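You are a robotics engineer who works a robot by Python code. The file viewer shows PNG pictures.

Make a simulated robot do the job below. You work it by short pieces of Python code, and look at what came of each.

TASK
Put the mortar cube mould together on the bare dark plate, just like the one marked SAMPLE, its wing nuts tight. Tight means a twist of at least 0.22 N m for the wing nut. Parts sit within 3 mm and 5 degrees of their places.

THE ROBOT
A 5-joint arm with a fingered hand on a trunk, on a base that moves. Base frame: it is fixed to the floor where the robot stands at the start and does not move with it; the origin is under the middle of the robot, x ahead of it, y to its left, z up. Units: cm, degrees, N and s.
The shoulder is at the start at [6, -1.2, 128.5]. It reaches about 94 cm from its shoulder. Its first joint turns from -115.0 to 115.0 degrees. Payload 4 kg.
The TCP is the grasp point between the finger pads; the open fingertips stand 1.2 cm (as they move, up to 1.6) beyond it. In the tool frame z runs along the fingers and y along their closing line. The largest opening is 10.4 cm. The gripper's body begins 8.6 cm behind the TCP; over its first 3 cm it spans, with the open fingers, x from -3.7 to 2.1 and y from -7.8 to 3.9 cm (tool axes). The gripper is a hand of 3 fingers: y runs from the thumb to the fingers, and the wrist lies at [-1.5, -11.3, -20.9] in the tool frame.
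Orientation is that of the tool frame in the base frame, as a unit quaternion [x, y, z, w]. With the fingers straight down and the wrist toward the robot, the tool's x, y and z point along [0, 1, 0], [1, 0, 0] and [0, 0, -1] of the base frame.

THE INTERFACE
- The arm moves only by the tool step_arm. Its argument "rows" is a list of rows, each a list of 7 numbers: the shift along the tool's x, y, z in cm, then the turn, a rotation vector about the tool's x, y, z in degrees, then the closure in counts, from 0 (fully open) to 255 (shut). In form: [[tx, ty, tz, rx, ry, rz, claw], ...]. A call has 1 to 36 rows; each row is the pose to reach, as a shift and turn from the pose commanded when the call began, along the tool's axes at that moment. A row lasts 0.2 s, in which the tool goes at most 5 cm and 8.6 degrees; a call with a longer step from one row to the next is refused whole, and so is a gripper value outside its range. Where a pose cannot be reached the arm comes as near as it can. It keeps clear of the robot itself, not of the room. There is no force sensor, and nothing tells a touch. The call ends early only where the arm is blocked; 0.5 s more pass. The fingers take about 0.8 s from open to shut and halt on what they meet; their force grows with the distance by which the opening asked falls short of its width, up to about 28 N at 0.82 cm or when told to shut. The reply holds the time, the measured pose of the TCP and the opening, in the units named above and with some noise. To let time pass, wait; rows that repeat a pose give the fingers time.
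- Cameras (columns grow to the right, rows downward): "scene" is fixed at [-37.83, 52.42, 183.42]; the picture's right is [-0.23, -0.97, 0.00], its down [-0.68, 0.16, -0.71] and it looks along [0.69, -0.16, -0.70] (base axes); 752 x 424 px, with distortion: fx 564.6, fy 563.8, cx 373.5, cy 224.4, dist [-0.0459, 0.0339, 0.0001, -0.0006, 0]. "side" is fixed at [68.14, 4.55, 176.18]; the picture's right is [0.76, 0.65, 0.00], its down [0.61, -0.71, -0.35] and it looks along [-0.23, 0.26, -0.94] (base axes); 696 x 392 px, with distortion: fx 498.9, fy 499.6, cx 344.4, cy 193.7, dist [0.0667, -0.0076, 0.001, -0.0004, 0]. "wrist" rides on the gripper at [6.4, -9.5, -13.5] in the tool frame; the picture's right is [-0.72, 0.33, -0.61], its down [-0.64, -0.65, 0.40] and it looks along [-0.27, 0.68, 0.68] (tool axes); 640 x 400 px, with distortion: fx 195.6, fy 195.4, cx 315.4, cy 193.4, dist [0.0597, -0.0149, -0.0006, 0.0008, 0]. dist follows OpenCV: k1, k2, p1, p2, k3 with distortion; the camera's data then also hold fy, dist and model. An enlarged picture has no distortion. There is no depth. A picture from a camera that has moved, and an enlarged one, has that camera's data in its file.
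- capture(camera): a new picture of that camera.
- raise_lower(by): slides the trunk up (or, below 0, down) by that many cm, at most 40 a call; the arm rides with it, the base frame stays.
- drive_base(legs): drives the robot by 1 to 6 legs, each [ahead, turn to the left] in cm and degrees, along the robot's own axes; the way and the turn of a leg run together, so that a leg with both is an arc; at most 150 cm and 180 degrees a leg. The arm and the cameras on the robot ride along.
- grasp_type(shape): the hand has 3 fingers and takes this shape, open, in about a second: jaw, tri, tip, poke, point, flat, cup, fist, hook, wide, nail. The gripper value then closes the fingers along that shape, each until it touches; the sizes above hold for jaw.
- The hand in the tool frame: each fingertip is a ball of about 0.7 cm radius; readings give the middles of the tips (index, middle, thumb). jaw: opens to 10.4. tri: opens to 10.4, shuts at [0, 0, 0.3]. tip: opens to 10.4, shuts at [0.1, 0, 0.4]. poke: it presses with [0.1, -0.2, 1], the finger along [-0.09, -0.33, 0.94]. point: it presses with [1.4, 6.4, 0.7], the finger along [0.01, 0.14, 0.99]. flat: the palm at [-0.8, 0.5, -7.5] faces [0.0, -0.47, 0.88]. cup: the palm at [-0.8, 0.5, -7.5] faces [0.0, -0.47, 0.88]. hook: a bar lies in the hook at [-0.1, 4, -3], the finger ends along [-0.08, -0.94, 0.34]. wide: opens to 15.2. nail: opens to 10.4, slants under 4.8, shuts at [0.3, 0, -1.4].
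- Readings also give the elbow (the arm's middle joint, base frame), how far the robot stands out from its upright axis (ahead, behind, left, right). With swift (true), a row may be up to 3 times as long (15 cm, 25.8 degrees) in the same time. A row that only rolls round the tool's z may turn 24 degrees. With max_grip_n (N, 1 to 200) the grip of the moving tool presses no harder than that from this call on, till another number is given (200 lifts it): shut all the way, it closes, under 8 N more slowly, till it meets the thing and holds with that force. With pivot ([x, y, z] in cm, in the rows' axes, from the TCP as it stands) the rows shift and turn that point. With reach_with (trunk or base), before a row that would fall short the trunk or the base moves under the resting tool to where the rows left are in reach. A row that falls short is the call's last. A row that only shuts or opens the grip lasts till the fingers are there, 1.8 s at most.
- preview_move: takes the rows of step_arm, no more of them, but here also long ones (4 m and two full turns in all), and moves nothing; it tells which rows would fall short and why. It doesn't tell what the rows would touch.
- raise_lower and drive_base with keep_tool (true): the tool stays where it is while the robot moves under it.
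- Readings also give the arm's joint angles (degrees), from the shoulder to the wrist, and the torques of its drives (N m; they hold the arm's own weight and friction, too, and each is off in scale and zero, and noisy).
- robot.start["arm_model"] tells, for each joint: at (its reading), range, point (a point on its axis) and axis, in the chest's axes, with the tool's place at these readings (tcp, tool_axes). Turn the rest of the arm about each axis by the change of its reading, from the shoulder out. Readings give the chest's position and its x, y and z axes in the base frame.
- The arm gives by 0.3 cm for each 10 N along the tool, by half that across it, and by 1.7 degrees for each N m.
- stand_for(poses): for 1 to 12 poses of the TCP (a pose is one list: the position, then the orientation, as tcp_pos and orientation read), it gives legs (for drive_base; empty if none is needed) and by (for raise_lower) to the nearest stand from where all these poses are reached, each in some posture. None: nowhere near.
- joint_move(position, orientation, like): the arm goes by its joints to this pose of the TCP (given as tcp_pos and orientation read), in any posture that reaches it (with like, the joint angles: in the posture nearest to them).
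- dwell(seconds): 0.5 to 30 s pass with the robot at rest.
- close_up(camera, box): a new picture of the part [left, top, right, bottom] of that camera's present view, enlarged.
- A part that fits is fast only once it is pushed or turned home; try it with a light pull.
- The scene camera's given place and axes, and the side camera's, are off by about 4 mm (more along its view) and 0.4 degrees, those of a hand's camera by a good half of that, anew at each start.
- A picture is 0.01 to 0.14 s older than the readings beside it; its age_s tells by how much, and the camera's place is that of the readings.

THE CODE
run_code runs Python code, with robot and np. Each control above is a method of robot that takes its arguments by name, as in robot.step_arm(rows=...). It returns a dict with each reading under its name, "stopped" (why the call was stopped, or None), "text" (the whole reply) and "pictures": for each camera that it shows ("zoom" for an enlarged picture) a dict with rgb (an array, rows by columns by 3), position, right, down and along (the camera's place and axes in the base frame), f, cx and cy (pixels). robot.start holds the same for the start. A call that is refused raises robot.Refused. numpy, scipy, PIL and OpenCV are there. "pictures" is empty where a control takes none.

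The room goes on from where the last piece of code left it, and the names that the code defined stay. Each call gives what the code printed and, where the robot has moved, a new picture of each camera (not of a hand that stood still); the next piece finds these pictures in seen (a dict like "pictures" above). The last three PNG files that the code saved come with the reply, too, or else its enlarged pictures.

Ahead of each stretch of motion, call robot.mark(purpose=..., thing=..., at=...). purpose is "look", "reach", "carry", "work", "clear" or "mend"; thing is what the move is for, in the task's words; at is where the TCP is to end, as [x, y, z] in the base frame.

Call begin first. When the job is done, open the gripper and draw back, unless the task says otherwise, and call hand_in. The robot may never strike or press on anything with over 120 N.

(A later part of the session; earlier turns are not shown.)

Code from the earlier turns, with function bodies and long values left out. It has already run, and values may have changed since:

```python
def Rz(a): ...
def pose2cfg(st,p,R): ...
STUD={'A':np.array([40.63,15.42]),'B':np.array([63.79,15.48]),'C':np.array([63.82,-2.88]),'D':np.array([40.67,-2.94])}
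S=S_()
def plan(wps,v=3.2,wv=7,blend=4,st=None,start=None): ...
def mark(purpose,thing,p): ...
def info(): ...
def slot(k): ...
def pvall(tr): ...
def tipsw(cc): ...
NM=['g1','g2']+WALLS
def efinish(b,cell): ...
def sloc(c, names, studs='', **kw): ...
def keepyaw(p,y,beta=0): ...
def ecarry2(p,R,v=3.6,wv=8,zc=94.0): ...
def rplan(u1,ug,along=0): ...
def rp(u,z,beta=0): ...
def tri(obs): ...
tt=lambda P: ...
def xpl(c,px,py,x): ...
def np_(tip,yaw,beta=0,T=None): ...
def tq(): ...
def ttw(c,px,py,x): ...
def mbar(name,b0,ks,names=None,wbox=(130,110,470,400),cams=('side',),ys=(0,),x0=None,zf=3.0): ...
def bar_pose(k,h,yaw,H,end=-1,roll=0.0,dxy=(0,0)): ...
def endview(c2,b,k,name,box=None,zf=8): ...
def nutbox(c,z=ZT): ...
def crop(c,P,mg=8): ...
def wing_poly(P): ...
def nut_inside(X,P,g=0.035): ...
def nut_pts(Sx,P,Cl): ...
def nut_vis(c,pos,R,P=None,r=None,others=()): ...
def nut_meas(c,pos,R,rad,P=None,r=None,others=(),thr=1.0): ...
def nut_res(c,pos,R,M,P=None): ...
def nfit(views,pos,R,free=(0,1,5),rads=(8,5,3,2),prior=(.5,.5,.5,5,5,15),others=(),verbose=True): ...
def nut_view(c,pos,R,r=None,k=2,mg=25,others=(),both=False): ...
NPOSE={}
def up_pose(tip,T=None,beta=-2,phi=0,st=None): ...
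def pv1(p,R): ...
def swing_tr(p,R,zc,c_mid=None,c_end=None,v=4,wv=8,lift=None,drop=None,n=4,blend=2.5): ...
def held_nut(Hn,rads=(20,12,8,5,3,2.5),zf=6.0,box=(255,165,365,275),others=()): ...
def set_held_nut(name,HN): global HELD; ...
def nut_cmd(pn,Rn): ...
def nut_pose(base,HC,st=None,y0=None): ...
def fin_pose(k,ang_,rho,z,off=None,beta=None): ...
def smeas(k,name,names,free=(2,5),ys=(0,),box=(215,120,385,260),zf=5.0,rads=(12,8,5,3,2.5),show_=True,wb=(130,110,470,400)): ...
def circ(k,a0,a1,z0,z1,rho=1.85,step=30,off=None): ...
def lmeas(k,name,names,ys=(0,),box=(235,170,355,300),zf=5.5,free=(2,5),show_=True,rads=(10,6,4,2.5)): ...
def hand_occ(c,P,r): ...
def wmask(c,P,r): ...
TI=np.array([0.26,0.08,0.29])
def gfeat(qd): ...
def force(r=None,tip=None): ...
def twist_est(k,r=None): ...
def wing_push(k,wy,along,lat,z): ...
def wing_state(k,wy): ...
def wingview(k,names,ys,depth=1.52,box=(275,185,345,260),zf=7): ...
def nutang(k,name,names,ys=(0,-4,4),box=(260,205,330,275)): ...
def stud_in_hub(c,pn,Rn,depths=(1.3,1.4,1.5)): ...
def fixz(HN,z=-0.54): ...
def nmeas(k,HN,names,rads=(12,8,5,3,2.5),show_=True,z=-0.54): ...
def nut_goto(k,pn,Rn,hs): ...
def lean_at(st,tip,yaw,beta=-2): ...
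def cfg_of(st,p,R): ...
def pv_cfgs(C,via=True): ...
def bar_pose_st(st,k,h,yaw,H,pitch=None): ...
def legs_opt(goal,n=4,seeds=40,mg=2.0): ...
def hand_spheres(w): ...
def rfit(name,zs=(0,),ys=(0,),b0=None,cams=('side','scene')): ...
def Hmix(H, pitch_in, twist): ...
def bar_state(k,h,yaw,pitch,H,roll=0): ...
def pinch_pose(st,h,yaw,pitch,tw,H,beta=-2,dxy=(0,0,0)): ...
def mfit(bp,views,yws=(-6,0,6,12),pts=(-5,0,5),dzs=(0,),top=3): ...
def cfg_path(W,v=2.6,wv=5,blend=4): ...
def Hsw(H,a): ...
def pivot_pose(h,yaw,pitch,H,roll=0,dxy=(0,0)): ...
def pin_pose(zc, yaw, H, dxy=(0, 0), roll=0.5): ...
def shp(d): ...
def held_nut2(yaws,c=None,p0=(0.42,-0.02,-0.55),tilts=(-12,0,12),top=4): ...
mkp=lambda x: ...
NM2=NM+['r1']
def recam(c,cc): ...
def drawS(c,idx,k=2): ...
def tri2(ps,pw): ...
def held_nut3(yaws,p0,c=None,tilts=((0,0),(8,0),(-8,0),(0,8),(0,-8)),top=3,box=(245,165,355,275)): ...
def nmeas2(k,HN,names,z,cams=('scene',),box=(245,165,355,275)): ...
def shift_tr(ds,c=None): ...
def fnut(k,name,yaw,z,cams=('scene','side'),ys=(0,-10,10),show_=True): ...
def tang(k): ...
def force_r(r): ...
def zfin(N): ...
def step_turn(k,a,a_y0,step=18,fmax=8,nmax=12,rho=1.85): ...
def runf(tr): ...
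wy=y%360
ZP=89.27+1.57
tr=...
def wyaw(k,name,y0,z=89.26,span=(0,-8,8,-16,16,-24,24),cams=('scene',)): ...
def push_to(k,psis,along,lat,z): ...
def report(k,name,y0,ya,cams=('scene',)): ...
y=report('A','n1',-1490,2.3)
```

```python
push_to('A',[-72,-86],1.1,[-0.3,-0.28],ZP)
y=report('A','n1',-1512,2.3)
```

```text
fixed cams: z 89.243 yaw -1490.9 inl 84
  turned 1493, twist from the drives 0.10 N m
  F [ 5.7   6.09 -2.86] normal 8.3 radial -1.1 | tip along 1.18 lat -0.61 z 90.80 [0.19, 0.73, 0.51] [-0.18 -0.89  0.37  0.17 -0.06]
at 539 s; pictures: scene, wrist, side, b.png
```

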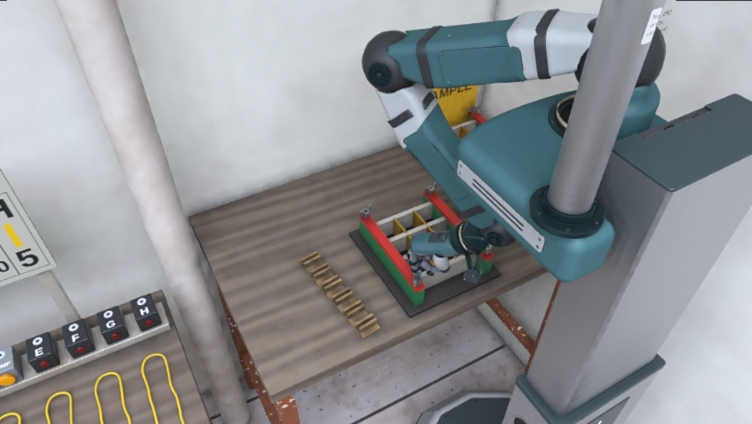

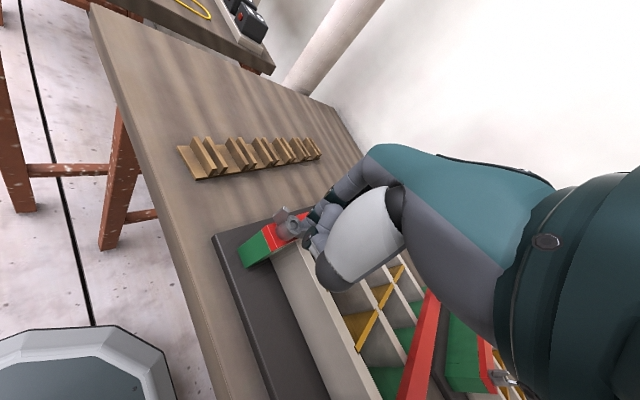

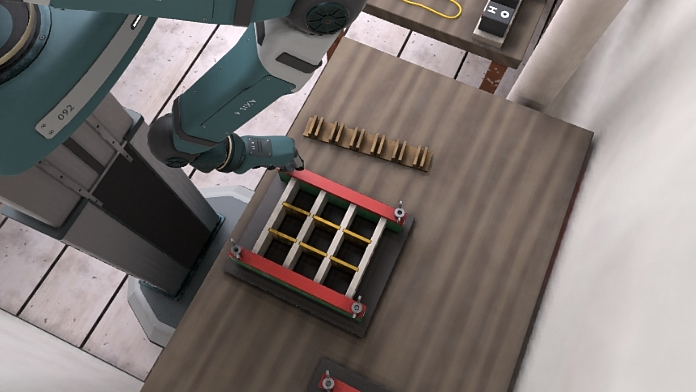

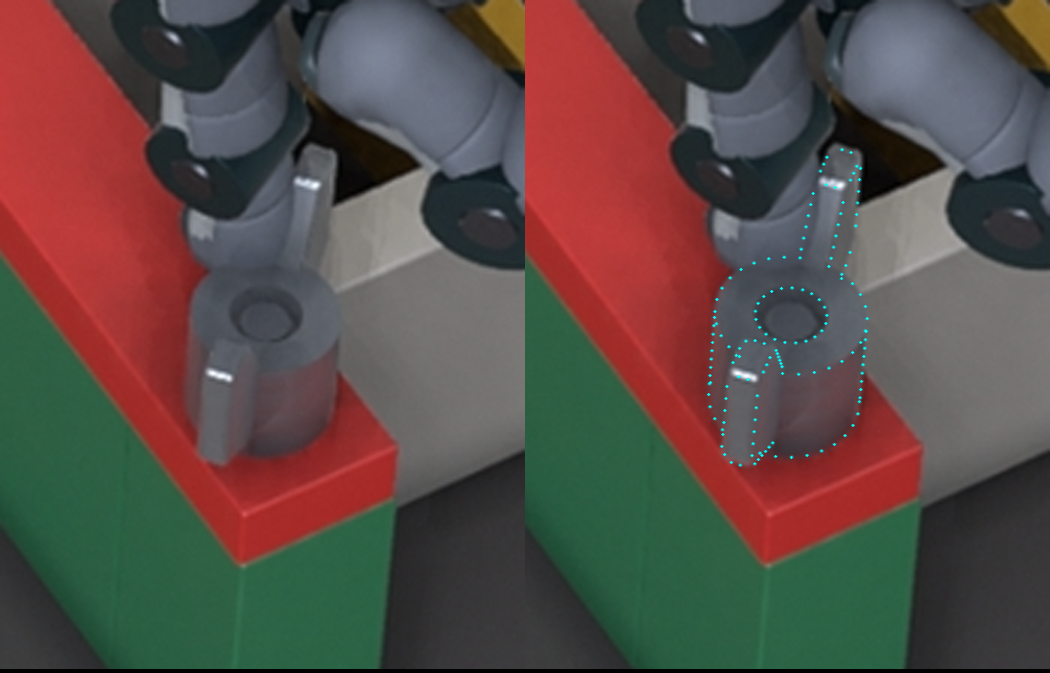

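```python
push_to('A',[-60,-64],1.15,[0.55,0.85],ZP)
y=report('A','n1',-1503,2.3)
```

```text
fixed cams: z 89.249 yaw -1502.4 inl 85
  turned 1505, twist from the drives 0.14 N m
  F [19.78 -2.28 -2.94] normal 16.5 radial 11.2 | tip along 1.07 lat -0.34 z 90.75 [0.18, 0.71, 0.5] [ 0.58 -1.73  0.72  0.42  0.18]
at 540 s; pictures: scene, wrist, side, b.png
```

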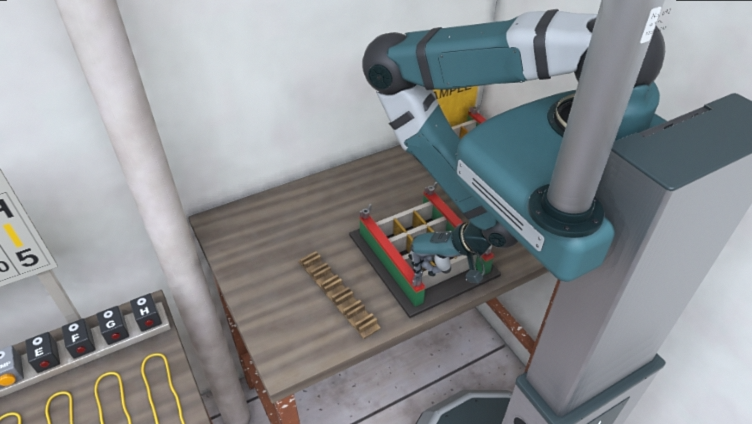

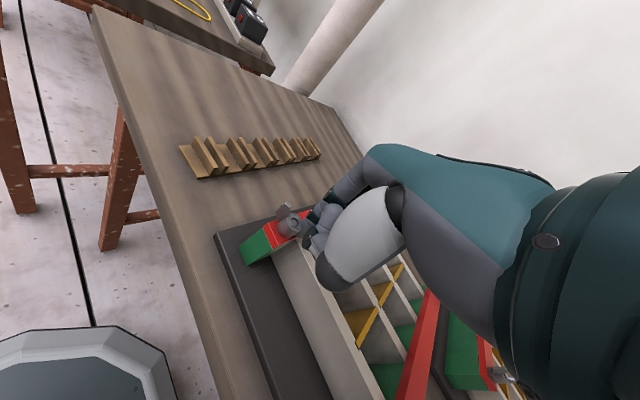

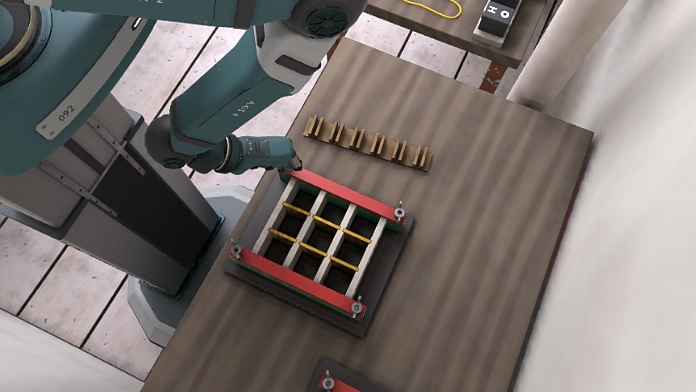

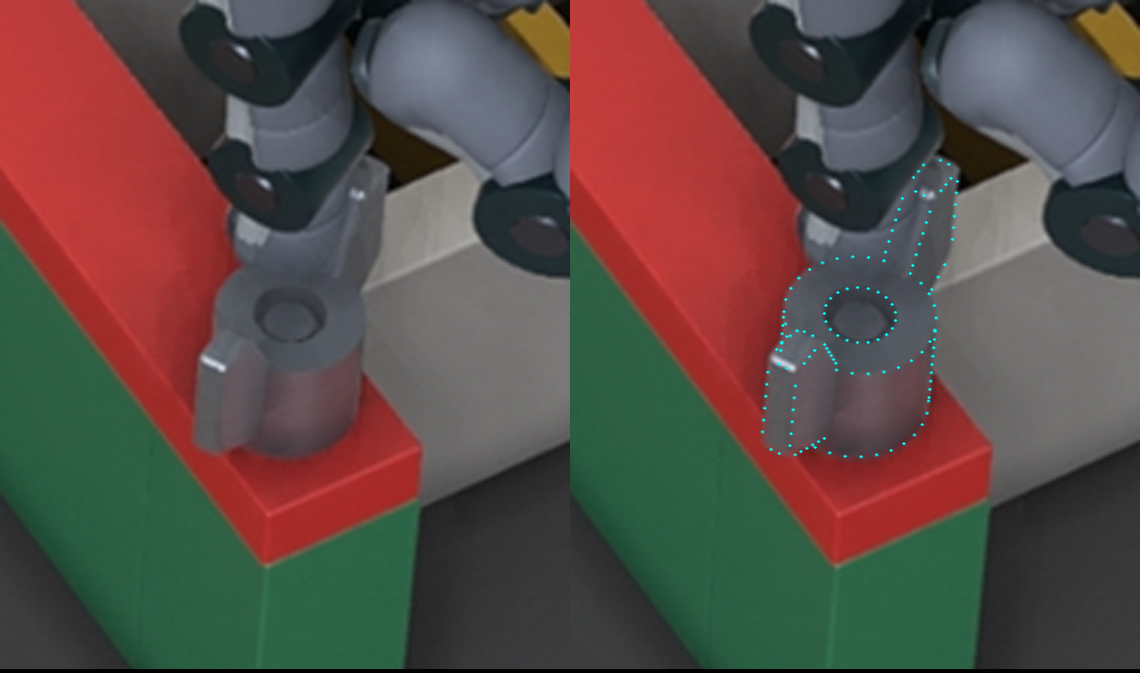

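```python
def load_pose(k,psi,Fn,z,along=1.5,lat=-0.62,Fr=0.0):
    w=np.array([np.cos(np.radians(psi)),np.sin(np.radians(psi))]);n=np.array([w[1],-w[0]]);ball=along*w+lat*n
    p,R=fin_pose(k,np.degrees(np.arctan2(ball[1],ball[0])),np.hypot(*ball),z);ty=R[:2,1]/np.linalg.norm(R[:2,1]);tx=R[:2,0]/np.linalg.norm(R[:2,0])
    Fp=Fn*n-Fr*w;fy,fx=Fp@ty,Fp@tx
    d=ball+ty*(0.6*np.clip(fy/7,-1,1)+0.05*fy)+tx*0.024*fx
    return (*fin_pose(k,np.degrees(np.arctan2(d[1],d[0])),np.hypot(*d),z),0)
tr=[load_pose('A',ps,F,ZP) for ps,F in[(-68,12),(-78,13.5),(-88,15)]]
print([(t[0]-S.p).round(2) for t in tr]);runf(tr)
y=report('A','n1',-1526,2.3)
```

```text
[array([ 0.37, -0.36,  0.  ]), array([ 0.08, -0.51,  0.  ]), array([-0.21, -0.6 ,  0.  ])]
  fixed cams: z 89.243 yaw -1521.0 inl 87
  turned 1523, twist from the drives 0.27 N m
  F [15.39 11.88 -3.89] normal 17.1 radial -9.3 | tip along 1.43 lat -0.26 z 90.84 [0.12, 0.42, 0.4] [-0.55 -2.18  0.95  0.4  -0.16]
at 542 s; pictures: scene, wrist, side, b.png
```

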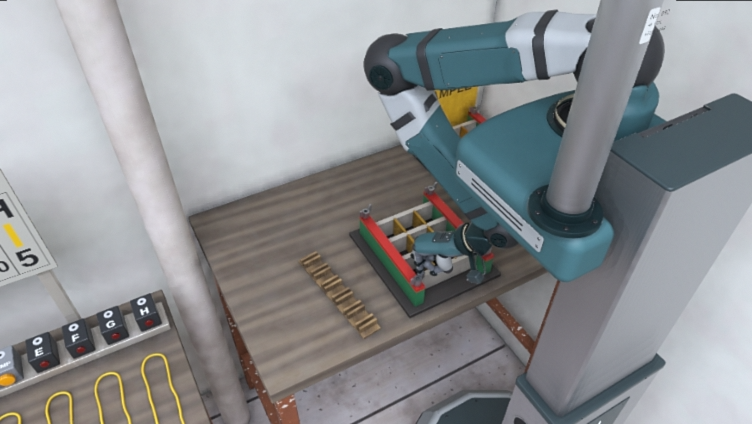

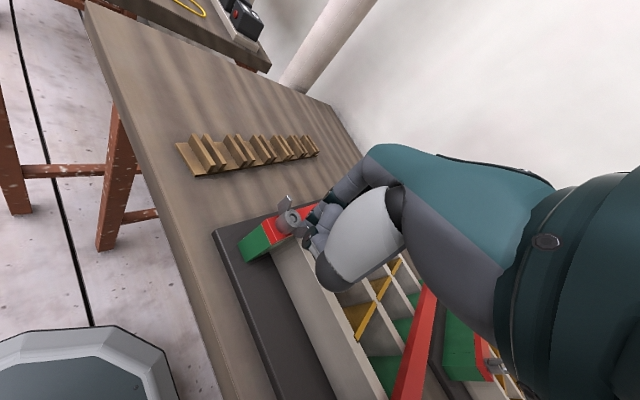

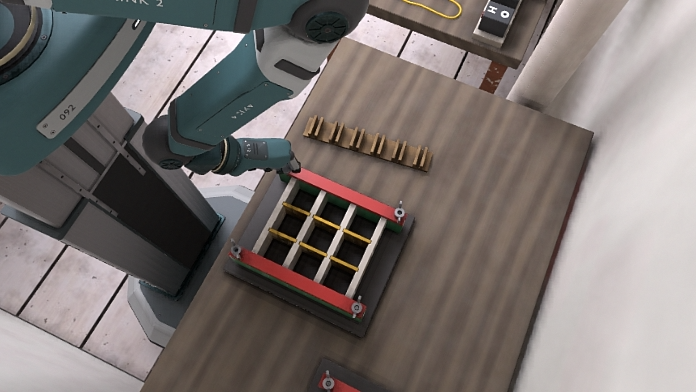

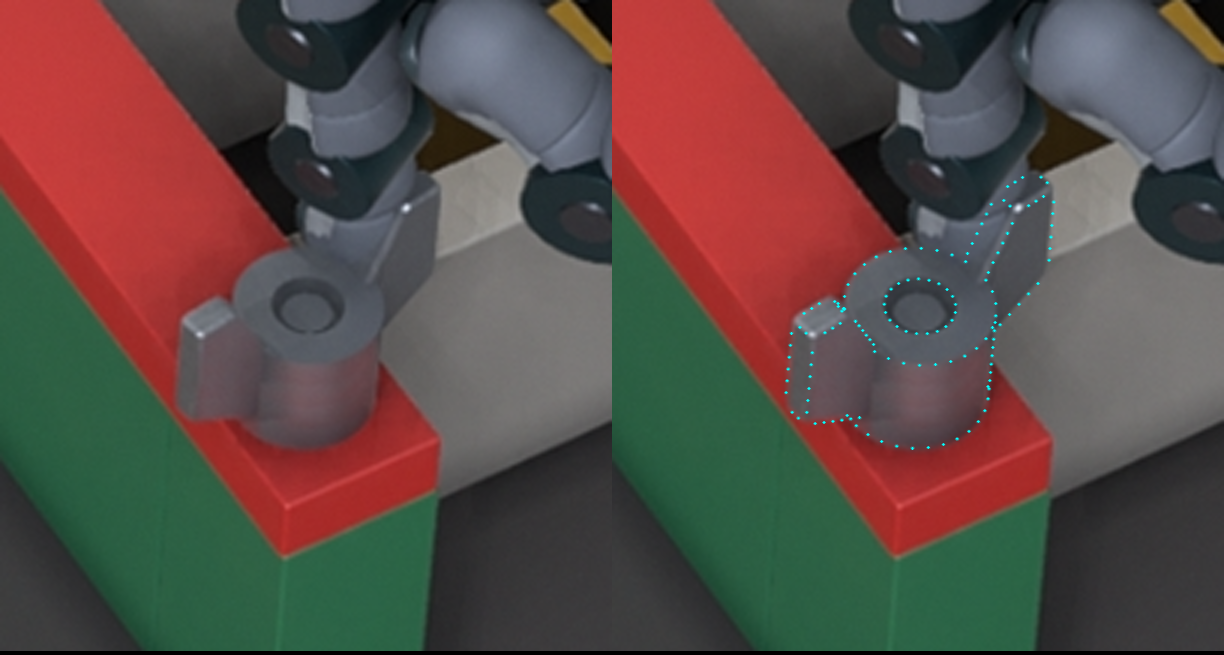

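```python
tr=[load_pose('A',ps,F,ZP,along=1.4,lat=-0.55) for ps,F in[(-94,18),(-101,21)]]
print([(t[0]-S.p).round(2) for t in tr]);runf(tr)
y=report('A','n1',-1535,2.3);info()
```

```text
[array([-0.32,  0.06,  0.  ]), array([-0.57,  0.07,  0.  ])]
  fixed cams: z 89.242 yaw -1529.1 inl 91
  turned 1531, twist from the drives 0.34 N m
  F [24.21  5.04 -3.58] normal 24.3 radial -4.7 | tip along 1.35 lat -0.39 z 90.84 [0.12, 0.42, 0.4] [ 0.12 -1.8   0.76  0.39  0.04]
t 542.5 St(22.12,-0.62,h=0.74,z=146.8) p [39.93 13.5  91.07] meas-cmd [1.13 0.44 0.1 ] [ 0.43 -0.3  -0.46] w 0.0 q [-33.6 100.4 126.8 -92.9   0.1] tq [-2.92  1.23 15.72  3.41  0.29] tips [ 0.12  0.42  0.4  -0.93 -0.39 -4.72  0.64 -0.42 -4.14]
at 543 s; pictures: scene, wrist, side, b.png
```

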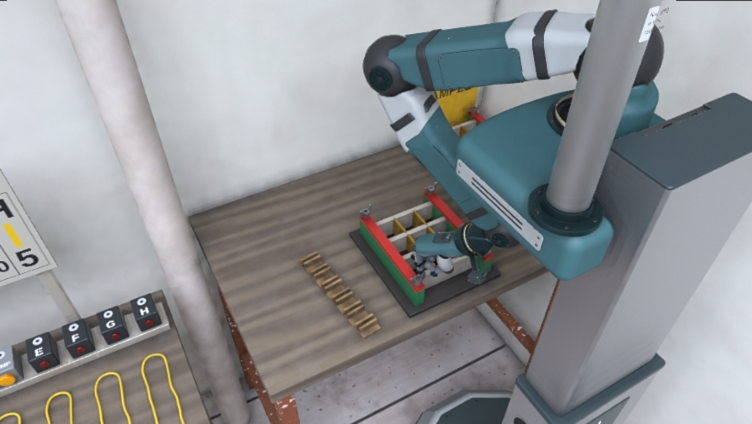

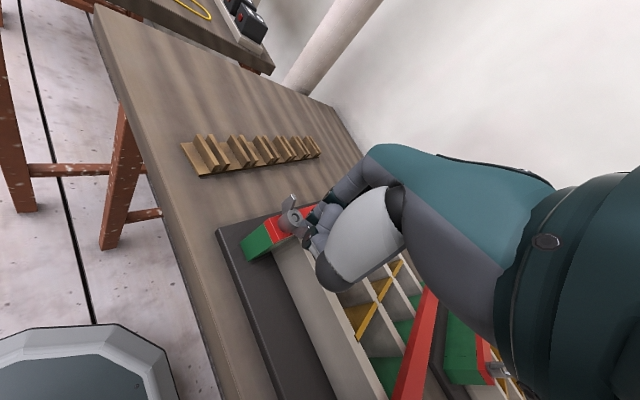

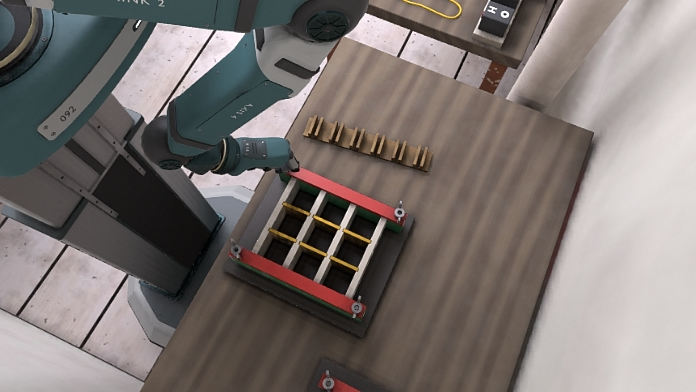

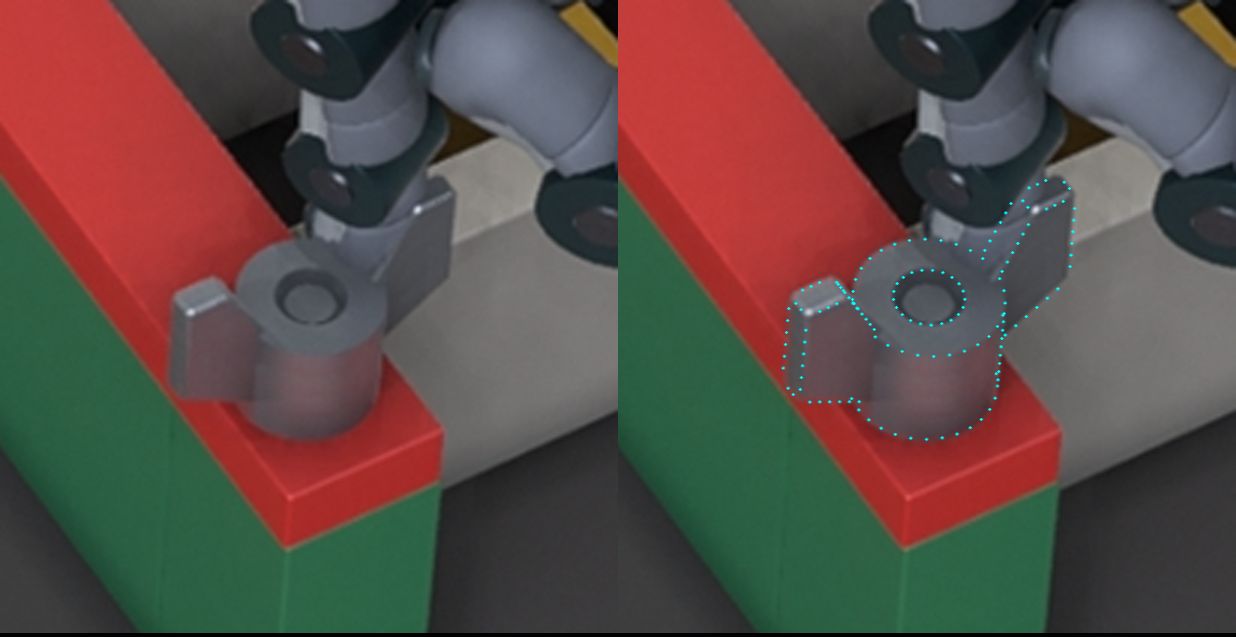

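```python
pn,Rn=lmeas('A','n1',NM2,ys=(0,-4,4),box=(240,175,340,275))
t=tipsw(lmeas.c)[0]-pn;w=Rz(y)[:,0];print('along %.2f lat %.2f'%(t@w,t@np.array([w[1],-w[0],0])))
print(force.d,force.res)
```

```text
sloc inl 306 drot 0.04 dpos 0.19 tcp-cmd [1.16 0.42 0.17]
  nut [40.97 15.64 89.33] [-89.29   0.     0.  ] sd [0.01 0.34] n [48] inl 41
  nut depth 1.34 yaw -89.3 | index: ang -71 rho 1.42 h 1.56
along 1.35 lat -0.43
[-2.52 10.1  11.6   4.28  0.14] [ 0.12 -1.8   0.76  0.39  0.04]
at 543 s; pictures: v.png
```

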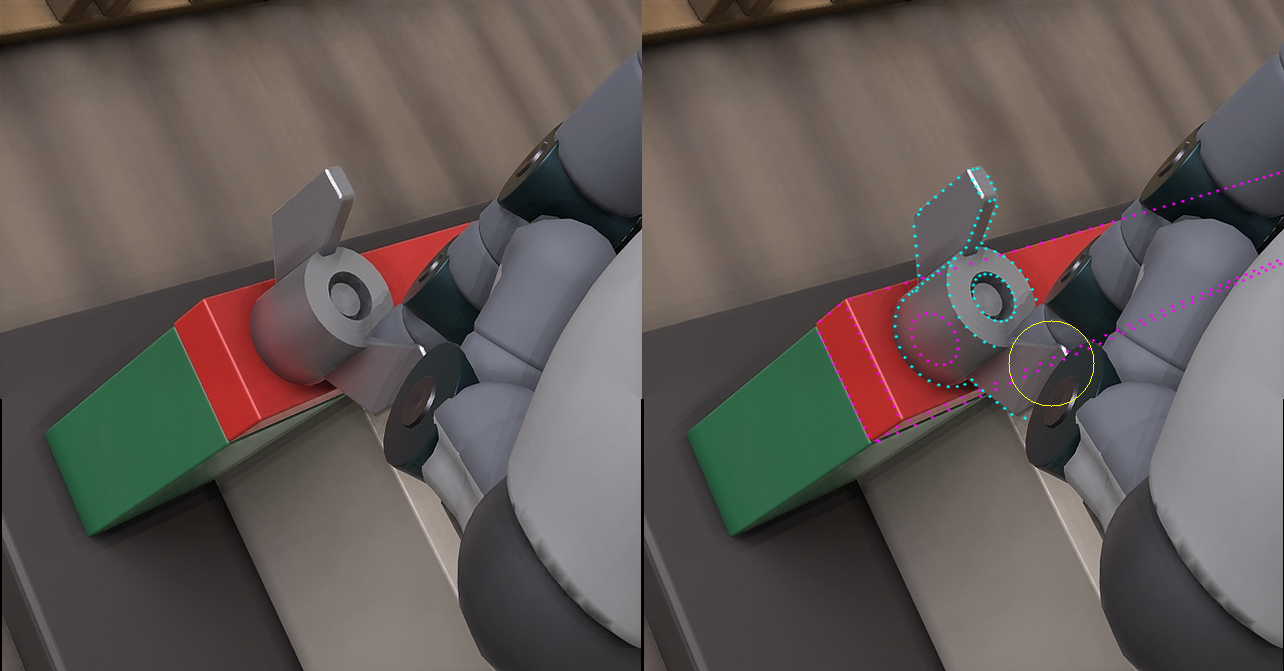

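```python
tr=[load_pose('A',ps,F,ZP,along=1.45,lat=-0.5) for ps,F in[(-106,23),(-111,25.5)]]
print([(t[0]-S.p).round(2) for t in tr]);runf(tr)
y=report('A','n1',-1538,2.3);info()
```

```text
[array([-0.22,  0.  ,  0.  ]), array([-0.39,  0.07,  0.  ])]
  fixed cams: z 89.238 yaw -1533.9 inl 85
  turned 1536, twist from the drives 0.38 N m
  F [30.17  0.12 -5.39] normal 30.1 radial -2.2 | tip along 1.25 lat -0.33 z 90.73 [0.09, 0.67, 0.51] [ 0.3  -2.5   1.09  0.54  0.09]
t 543.3 St(22.12,-0.62,h=0.74,z=146.8) p [39.54 13.57 91.07] meas-cmd [1.12 0.3  0.06] [ 0.51 -0.55 -0.45] w 0.0 q [-34.1 100.9 126.9 -93.8  -0.2] tq [-4.6   1.32 17.15  3.66  0.59] tips [ 0.09  0.67  0.51 -0.93 -0.39 -4.72  0.64 -0.42 -4.14]
at 543 s; pictures: scene, wrist, side, b.png
```

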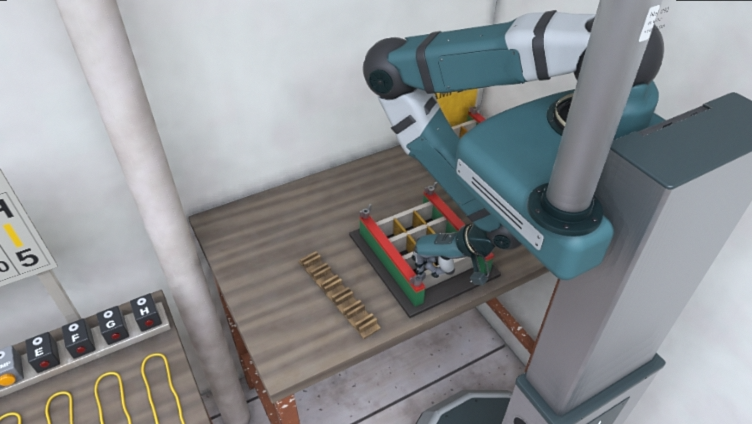

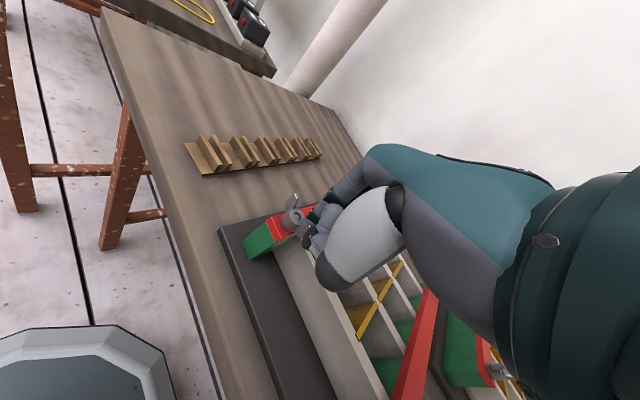

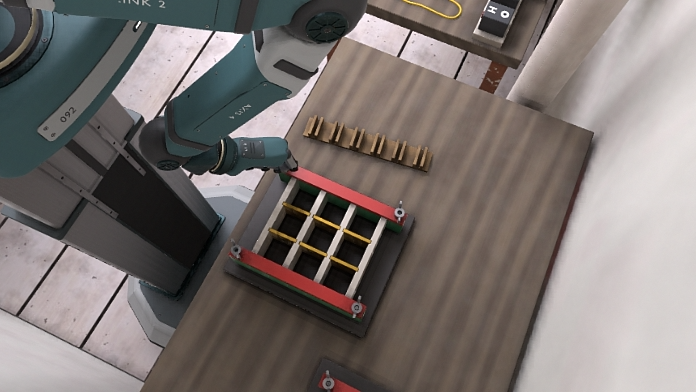

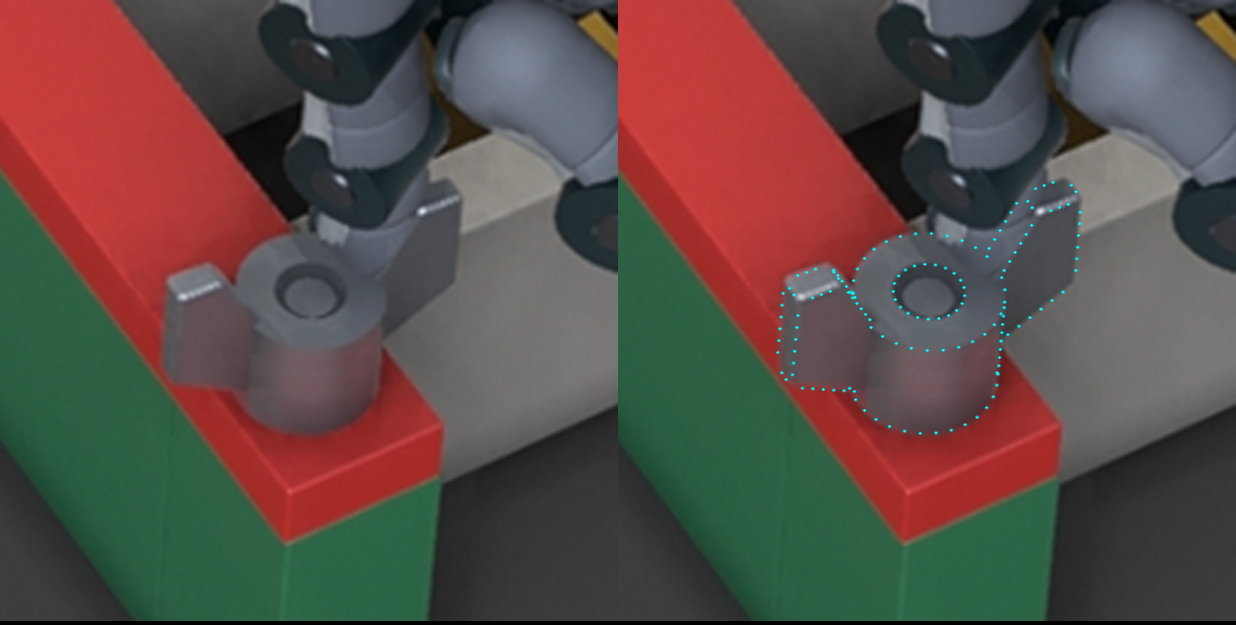

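```python
yA=y
z,yD=fnut('D','n4',-41.9,89.79,cams=('scene','side'),show_=False)
rel=[wing_push('A',yA,al,la,zz) for al,la,zz in[(1.6,-0.1,ZP),(1.65,-0.9,ZP),(1.7,-1.45,ZP+0.3),(1.75,-1.6,ZP+1.5)]]
aD=yD+62;ZB=89.79+1.62
pD,RD=fin_pose('D',aD,1.85,ZB);p0,R0_=rel[-1][:2];a0,r0=pose2cfg(S.st,p0,R0_);a1,r1=pose2cfg(S.st,pD,RD)
tr=plan([(p0+[0,-0.5,1.6],a0,r0,0),((p0+pD)/2+[0,0,2.4],a1,r1,0),(pD+[0,0.5,2.7],a1,r1,0),(pD+[0,0,1.2],a1,r1,0),(pD,a1,r1,0)],v=3.2,wv=7,blend=1.2,start=[*p0,a0,r0,0])
for p,R,_ in rel+tr: print((p+R@TI).round(1),end=' ')
print(pvall(rel+tr+circ('D',aD,aD-360,ZB,ZB,rho=1.7)))
```

```text
fixed cams: z 89.783 yaw -41.6 inl 109
[40.9 14.1 90.8] [41.7 14.  90.8] [42.3 13.9 91.1] [42.4 13.9 92.3] [42.4 13.6 93. ] [42.4 11.8 94. ] [42.5  8.9 94.1] [42.5  6.2 94.2] [42.6  3.7 94.2] [42.6  1.3 94.1] [42.6 -1.1 94. ] [42.7 -2.  92.1] [42.7 -2.  91.4] every row is in reach
at 543 s; pictures: scene, wrist, side, 3176_zoom.png, 3177_zoom.png, 3178_zoom.png
```

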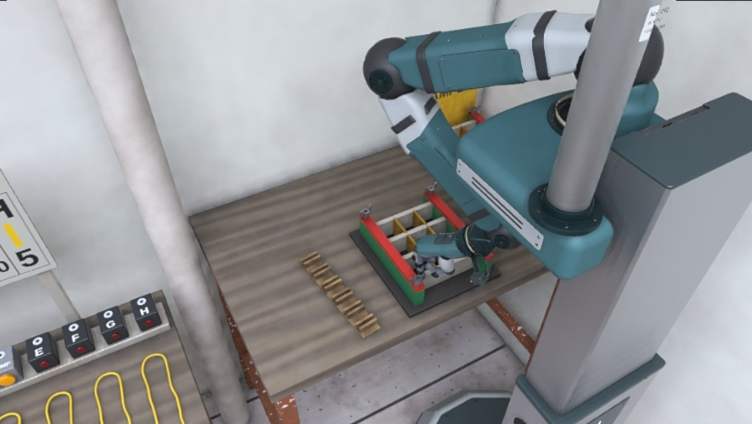

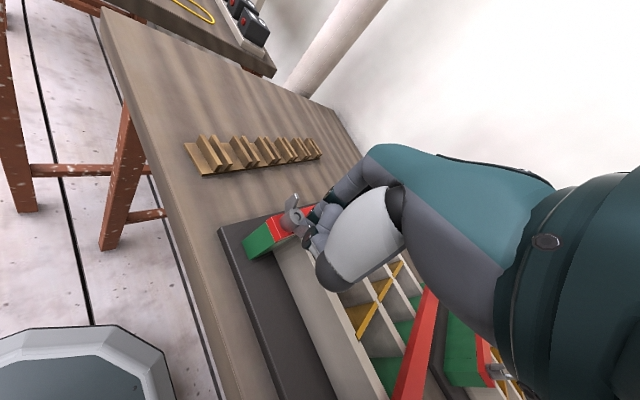

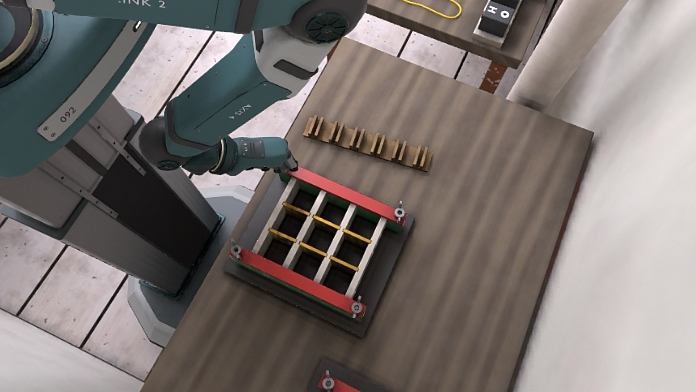

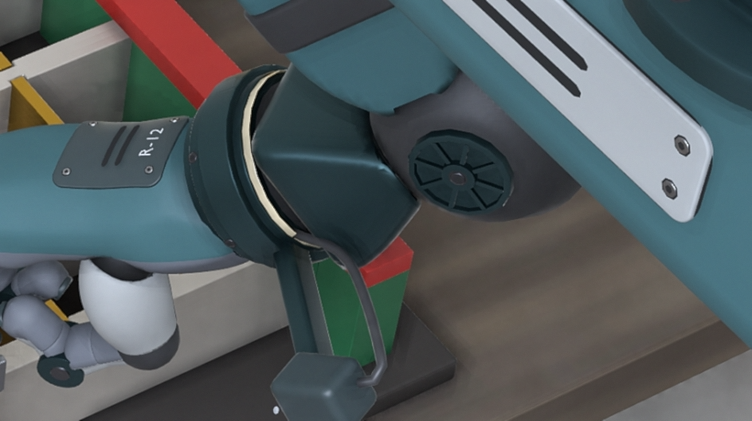

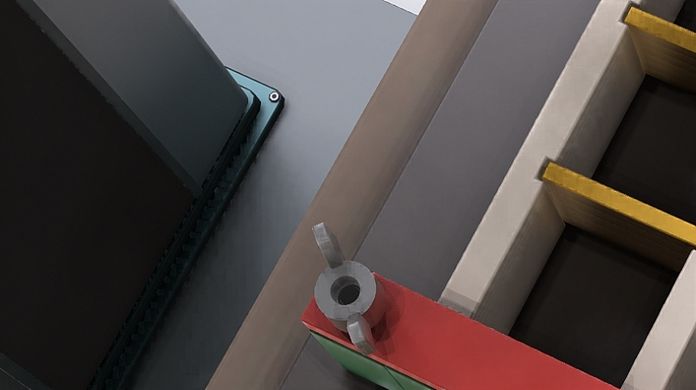

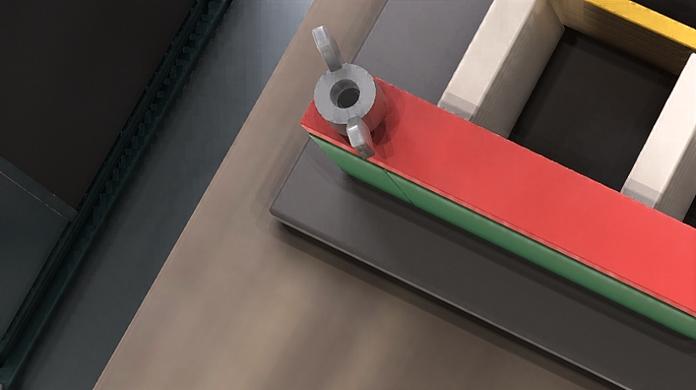

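```python
pD,RD=fin_pose('D',aD,2.0,ZB);a1,r1=pose2cfg(S.st,pD,RD)
tr=plan([(p0+[0,-0.5,1.6],a0,r0,0),((p0+pD)/2+[0,0,2.4],a1,r1,0),(pD+[0,0.5,2.7],a1,r1,0),(pD+[0,0,1.2],a1,r1,0),(pD,a1,r1,0)],v=3.0,wv=7,blend=1.2,start=[*p0,a0,r0,0])
mark('clear','wing nut',rel[-1][0]);runf(rel)
mark('reach','wing nut',pD);runf(tr);info()
zA,yA2=fnut('A','n1',yA,89.25,cams=('scene','side'),show_=False);print('A turned',2.3-yA2)
pn,Rn=lmeas('D','n4',NM+['r1','r2'])
```

```text
t 547.0 St(22.12,-0.62,h=0.74,z=146.8) p [42.64 -2.21 91.64] meas-cmd [-0.21  0.   -0.02] [-0.12  0.23  0.11] w 0.0 q [  9.4 103.3 129.2 -97.4  -0.2] tq [-0.84 -8.48  4.97 -0.7   0.18] tips [ 0.31 -0.05  0.24 -0.93 -0.39 -4.72  0.56 -0.44 -4.17]
  fixed cams: z 89.271 yaw -1533.9 inl 151
A turned 1536.239826006725
  sloc inl 557 drot 0.11 dpos 0.13 tcp-cmd [-0.2  -0.    0.01]
  nut [40.98 -2.74 89.74] [-43.16   0.     0.  ] sd [0.01 0.23] n [56] inl 47
  nut depth 0.92 yaw -43.2 | index: ang 29 rho 1.73 h 1.65
at 547 s; pictures: scene, wrist, side, v.png
```

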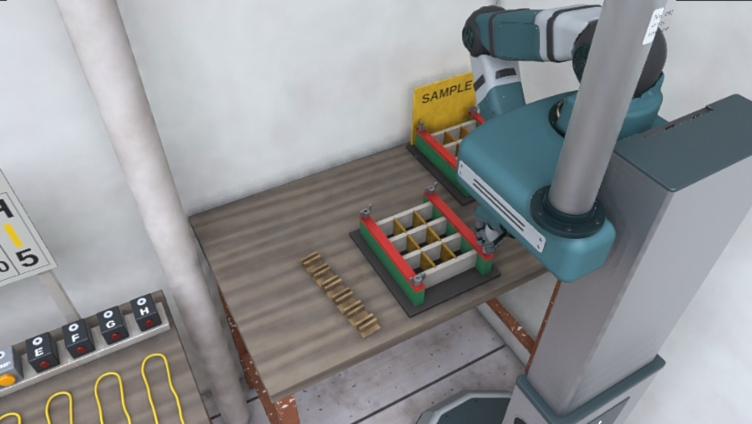

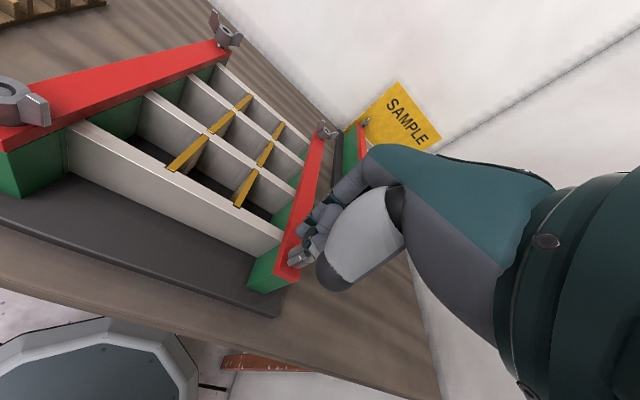

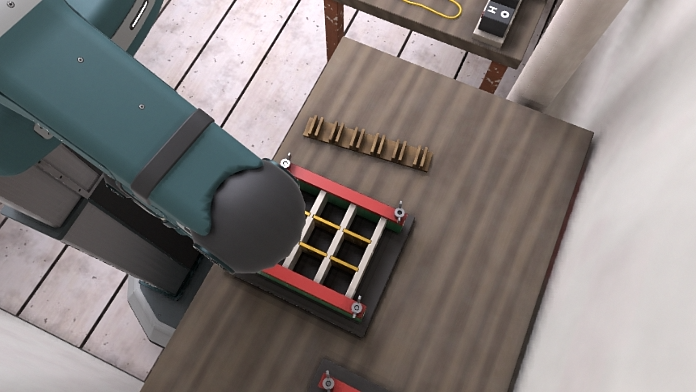

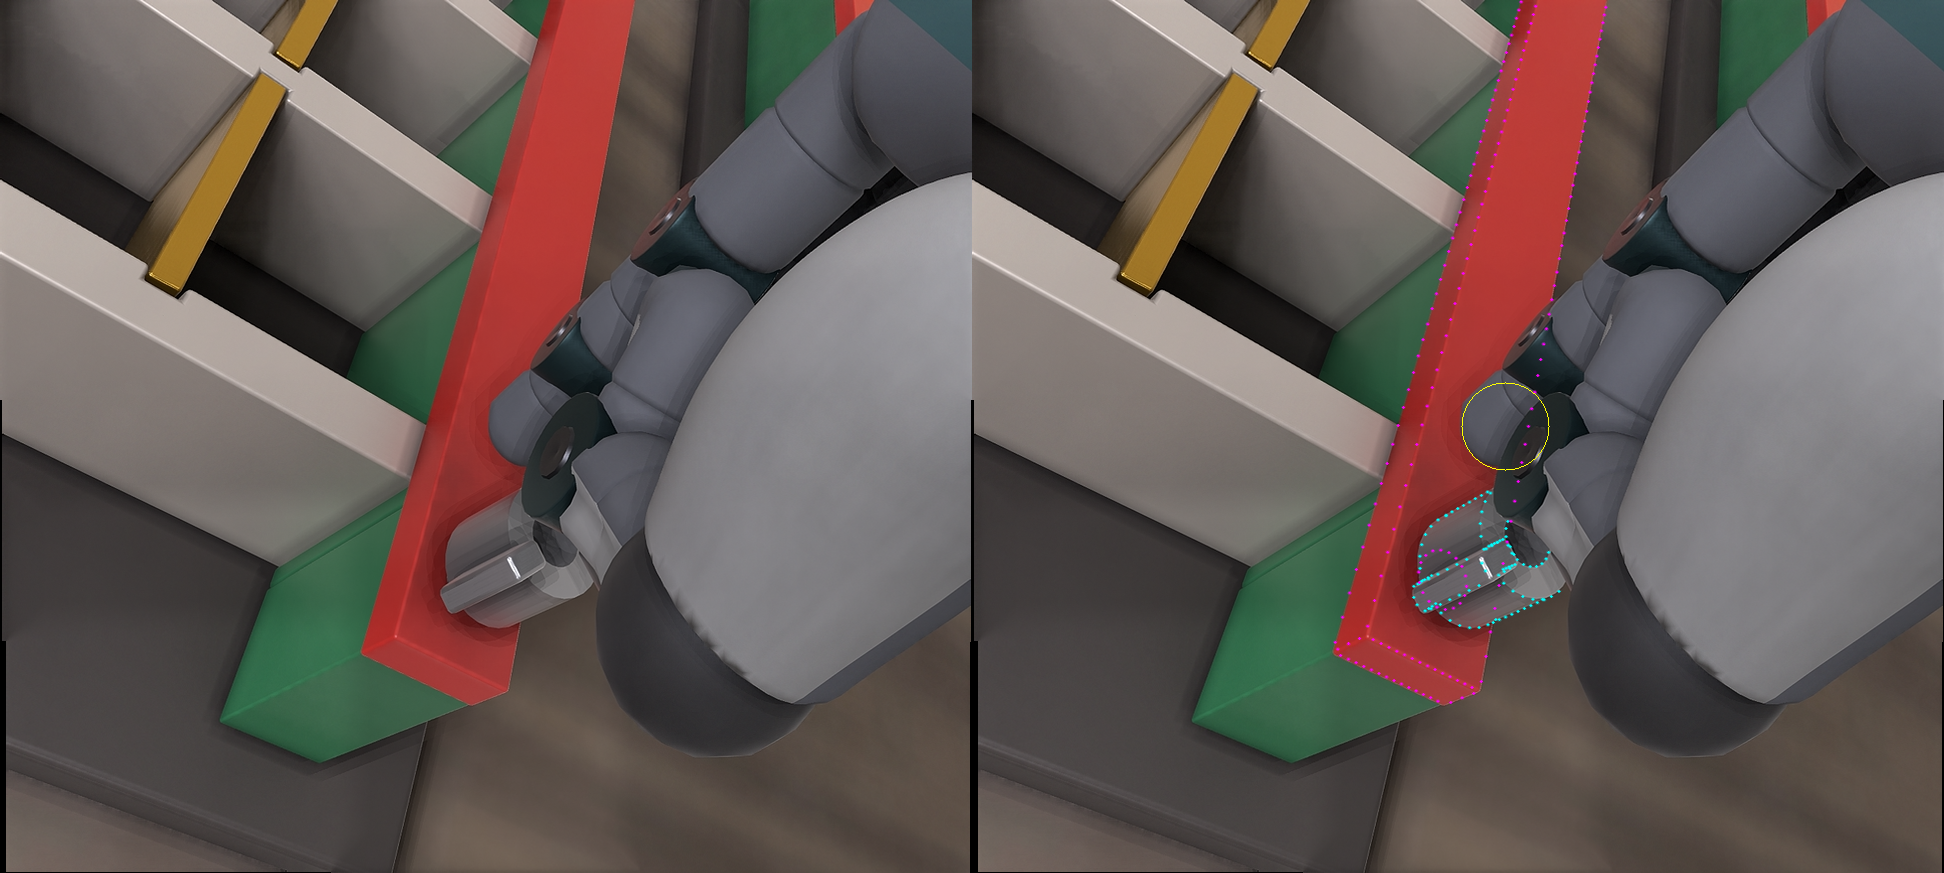

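```python
OFFC=np.array([-0.08,0.0,0.02]);ZB=89.78+1.68
aE=yD-1440+30
tr=[(*fin_pose('D',aD-10,1.8,ZB),0)]+circ('D',aD-10,aE,ZB,ZB-0.52,rho=1.7);print(len(tr))
mark('work','wing nut',tr[-1][0]);runf(tr);info()
ND=NM+['r1','r2']
NPOSE['n4']=(np.array([*STUD['D'],89.28]),Rz(yD-1440))
pn,Rn=lmeas('D','n4',ND,ys=(0,-10,10,-20,20),box=(240,175,340,275))
z,y=wyaw('D','n4',yD-1440,z=89.28);print('turned',yD-y);wing_state('D',y)
```

```text
50
STOPPED: stopped in row 22: the arm was blocked; the commanded pose is now the measured one
['stopped in row 22: the arm was blocked; the commanded pose is now the measured one']
 sync: meas-cmd [-0.17  0.18  0.03] [-0.43  0.19 -0.35] planres 0.03
t 551.8 St(22.12,-0.62,h=0.74,z=146.8) p [39.17 -2.85 91.7 ] meas-cmd [-0.17  0.18  0.03] [-0.43  0.19 -0.35] w 0.0 q [  13.6  108.   130.3 -103.1   -1.2] tq [ 0.13 -7.4   5.34 -0.82  0.2 ] tips [ 0.27 -0.35  0.19 -0.93 -0.39 -4.72  0.56 -0.44 -4.17]
  sloc inl 529 drot 0.35 dpos 0.39 tcp-cmd [-0.05 -0.02  0.01]
  nut [40.98 -2.74 89.57] [-31.32   0.     0.  ] sd [0.01 0.2 ] n [37] inl 28
  nut depth 1.09 yaw -31.3 | index: ang 174 rho 2.11 h 1.91
  fixed cams: z 89.306 yaw -1474.2 inl 52
turned 1432.5654147941868
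  F [0.15 0.49 0.09] normal 0.5 radial -0.1 | tip along -2.07 lat 0.92 z 91.49 [0.27, -0.35, 0.19] [ 0.45  0.1  -0.05  0.01  0.07]
at 552 s; pictures: scene, wrist, side, v.png, b.png
```

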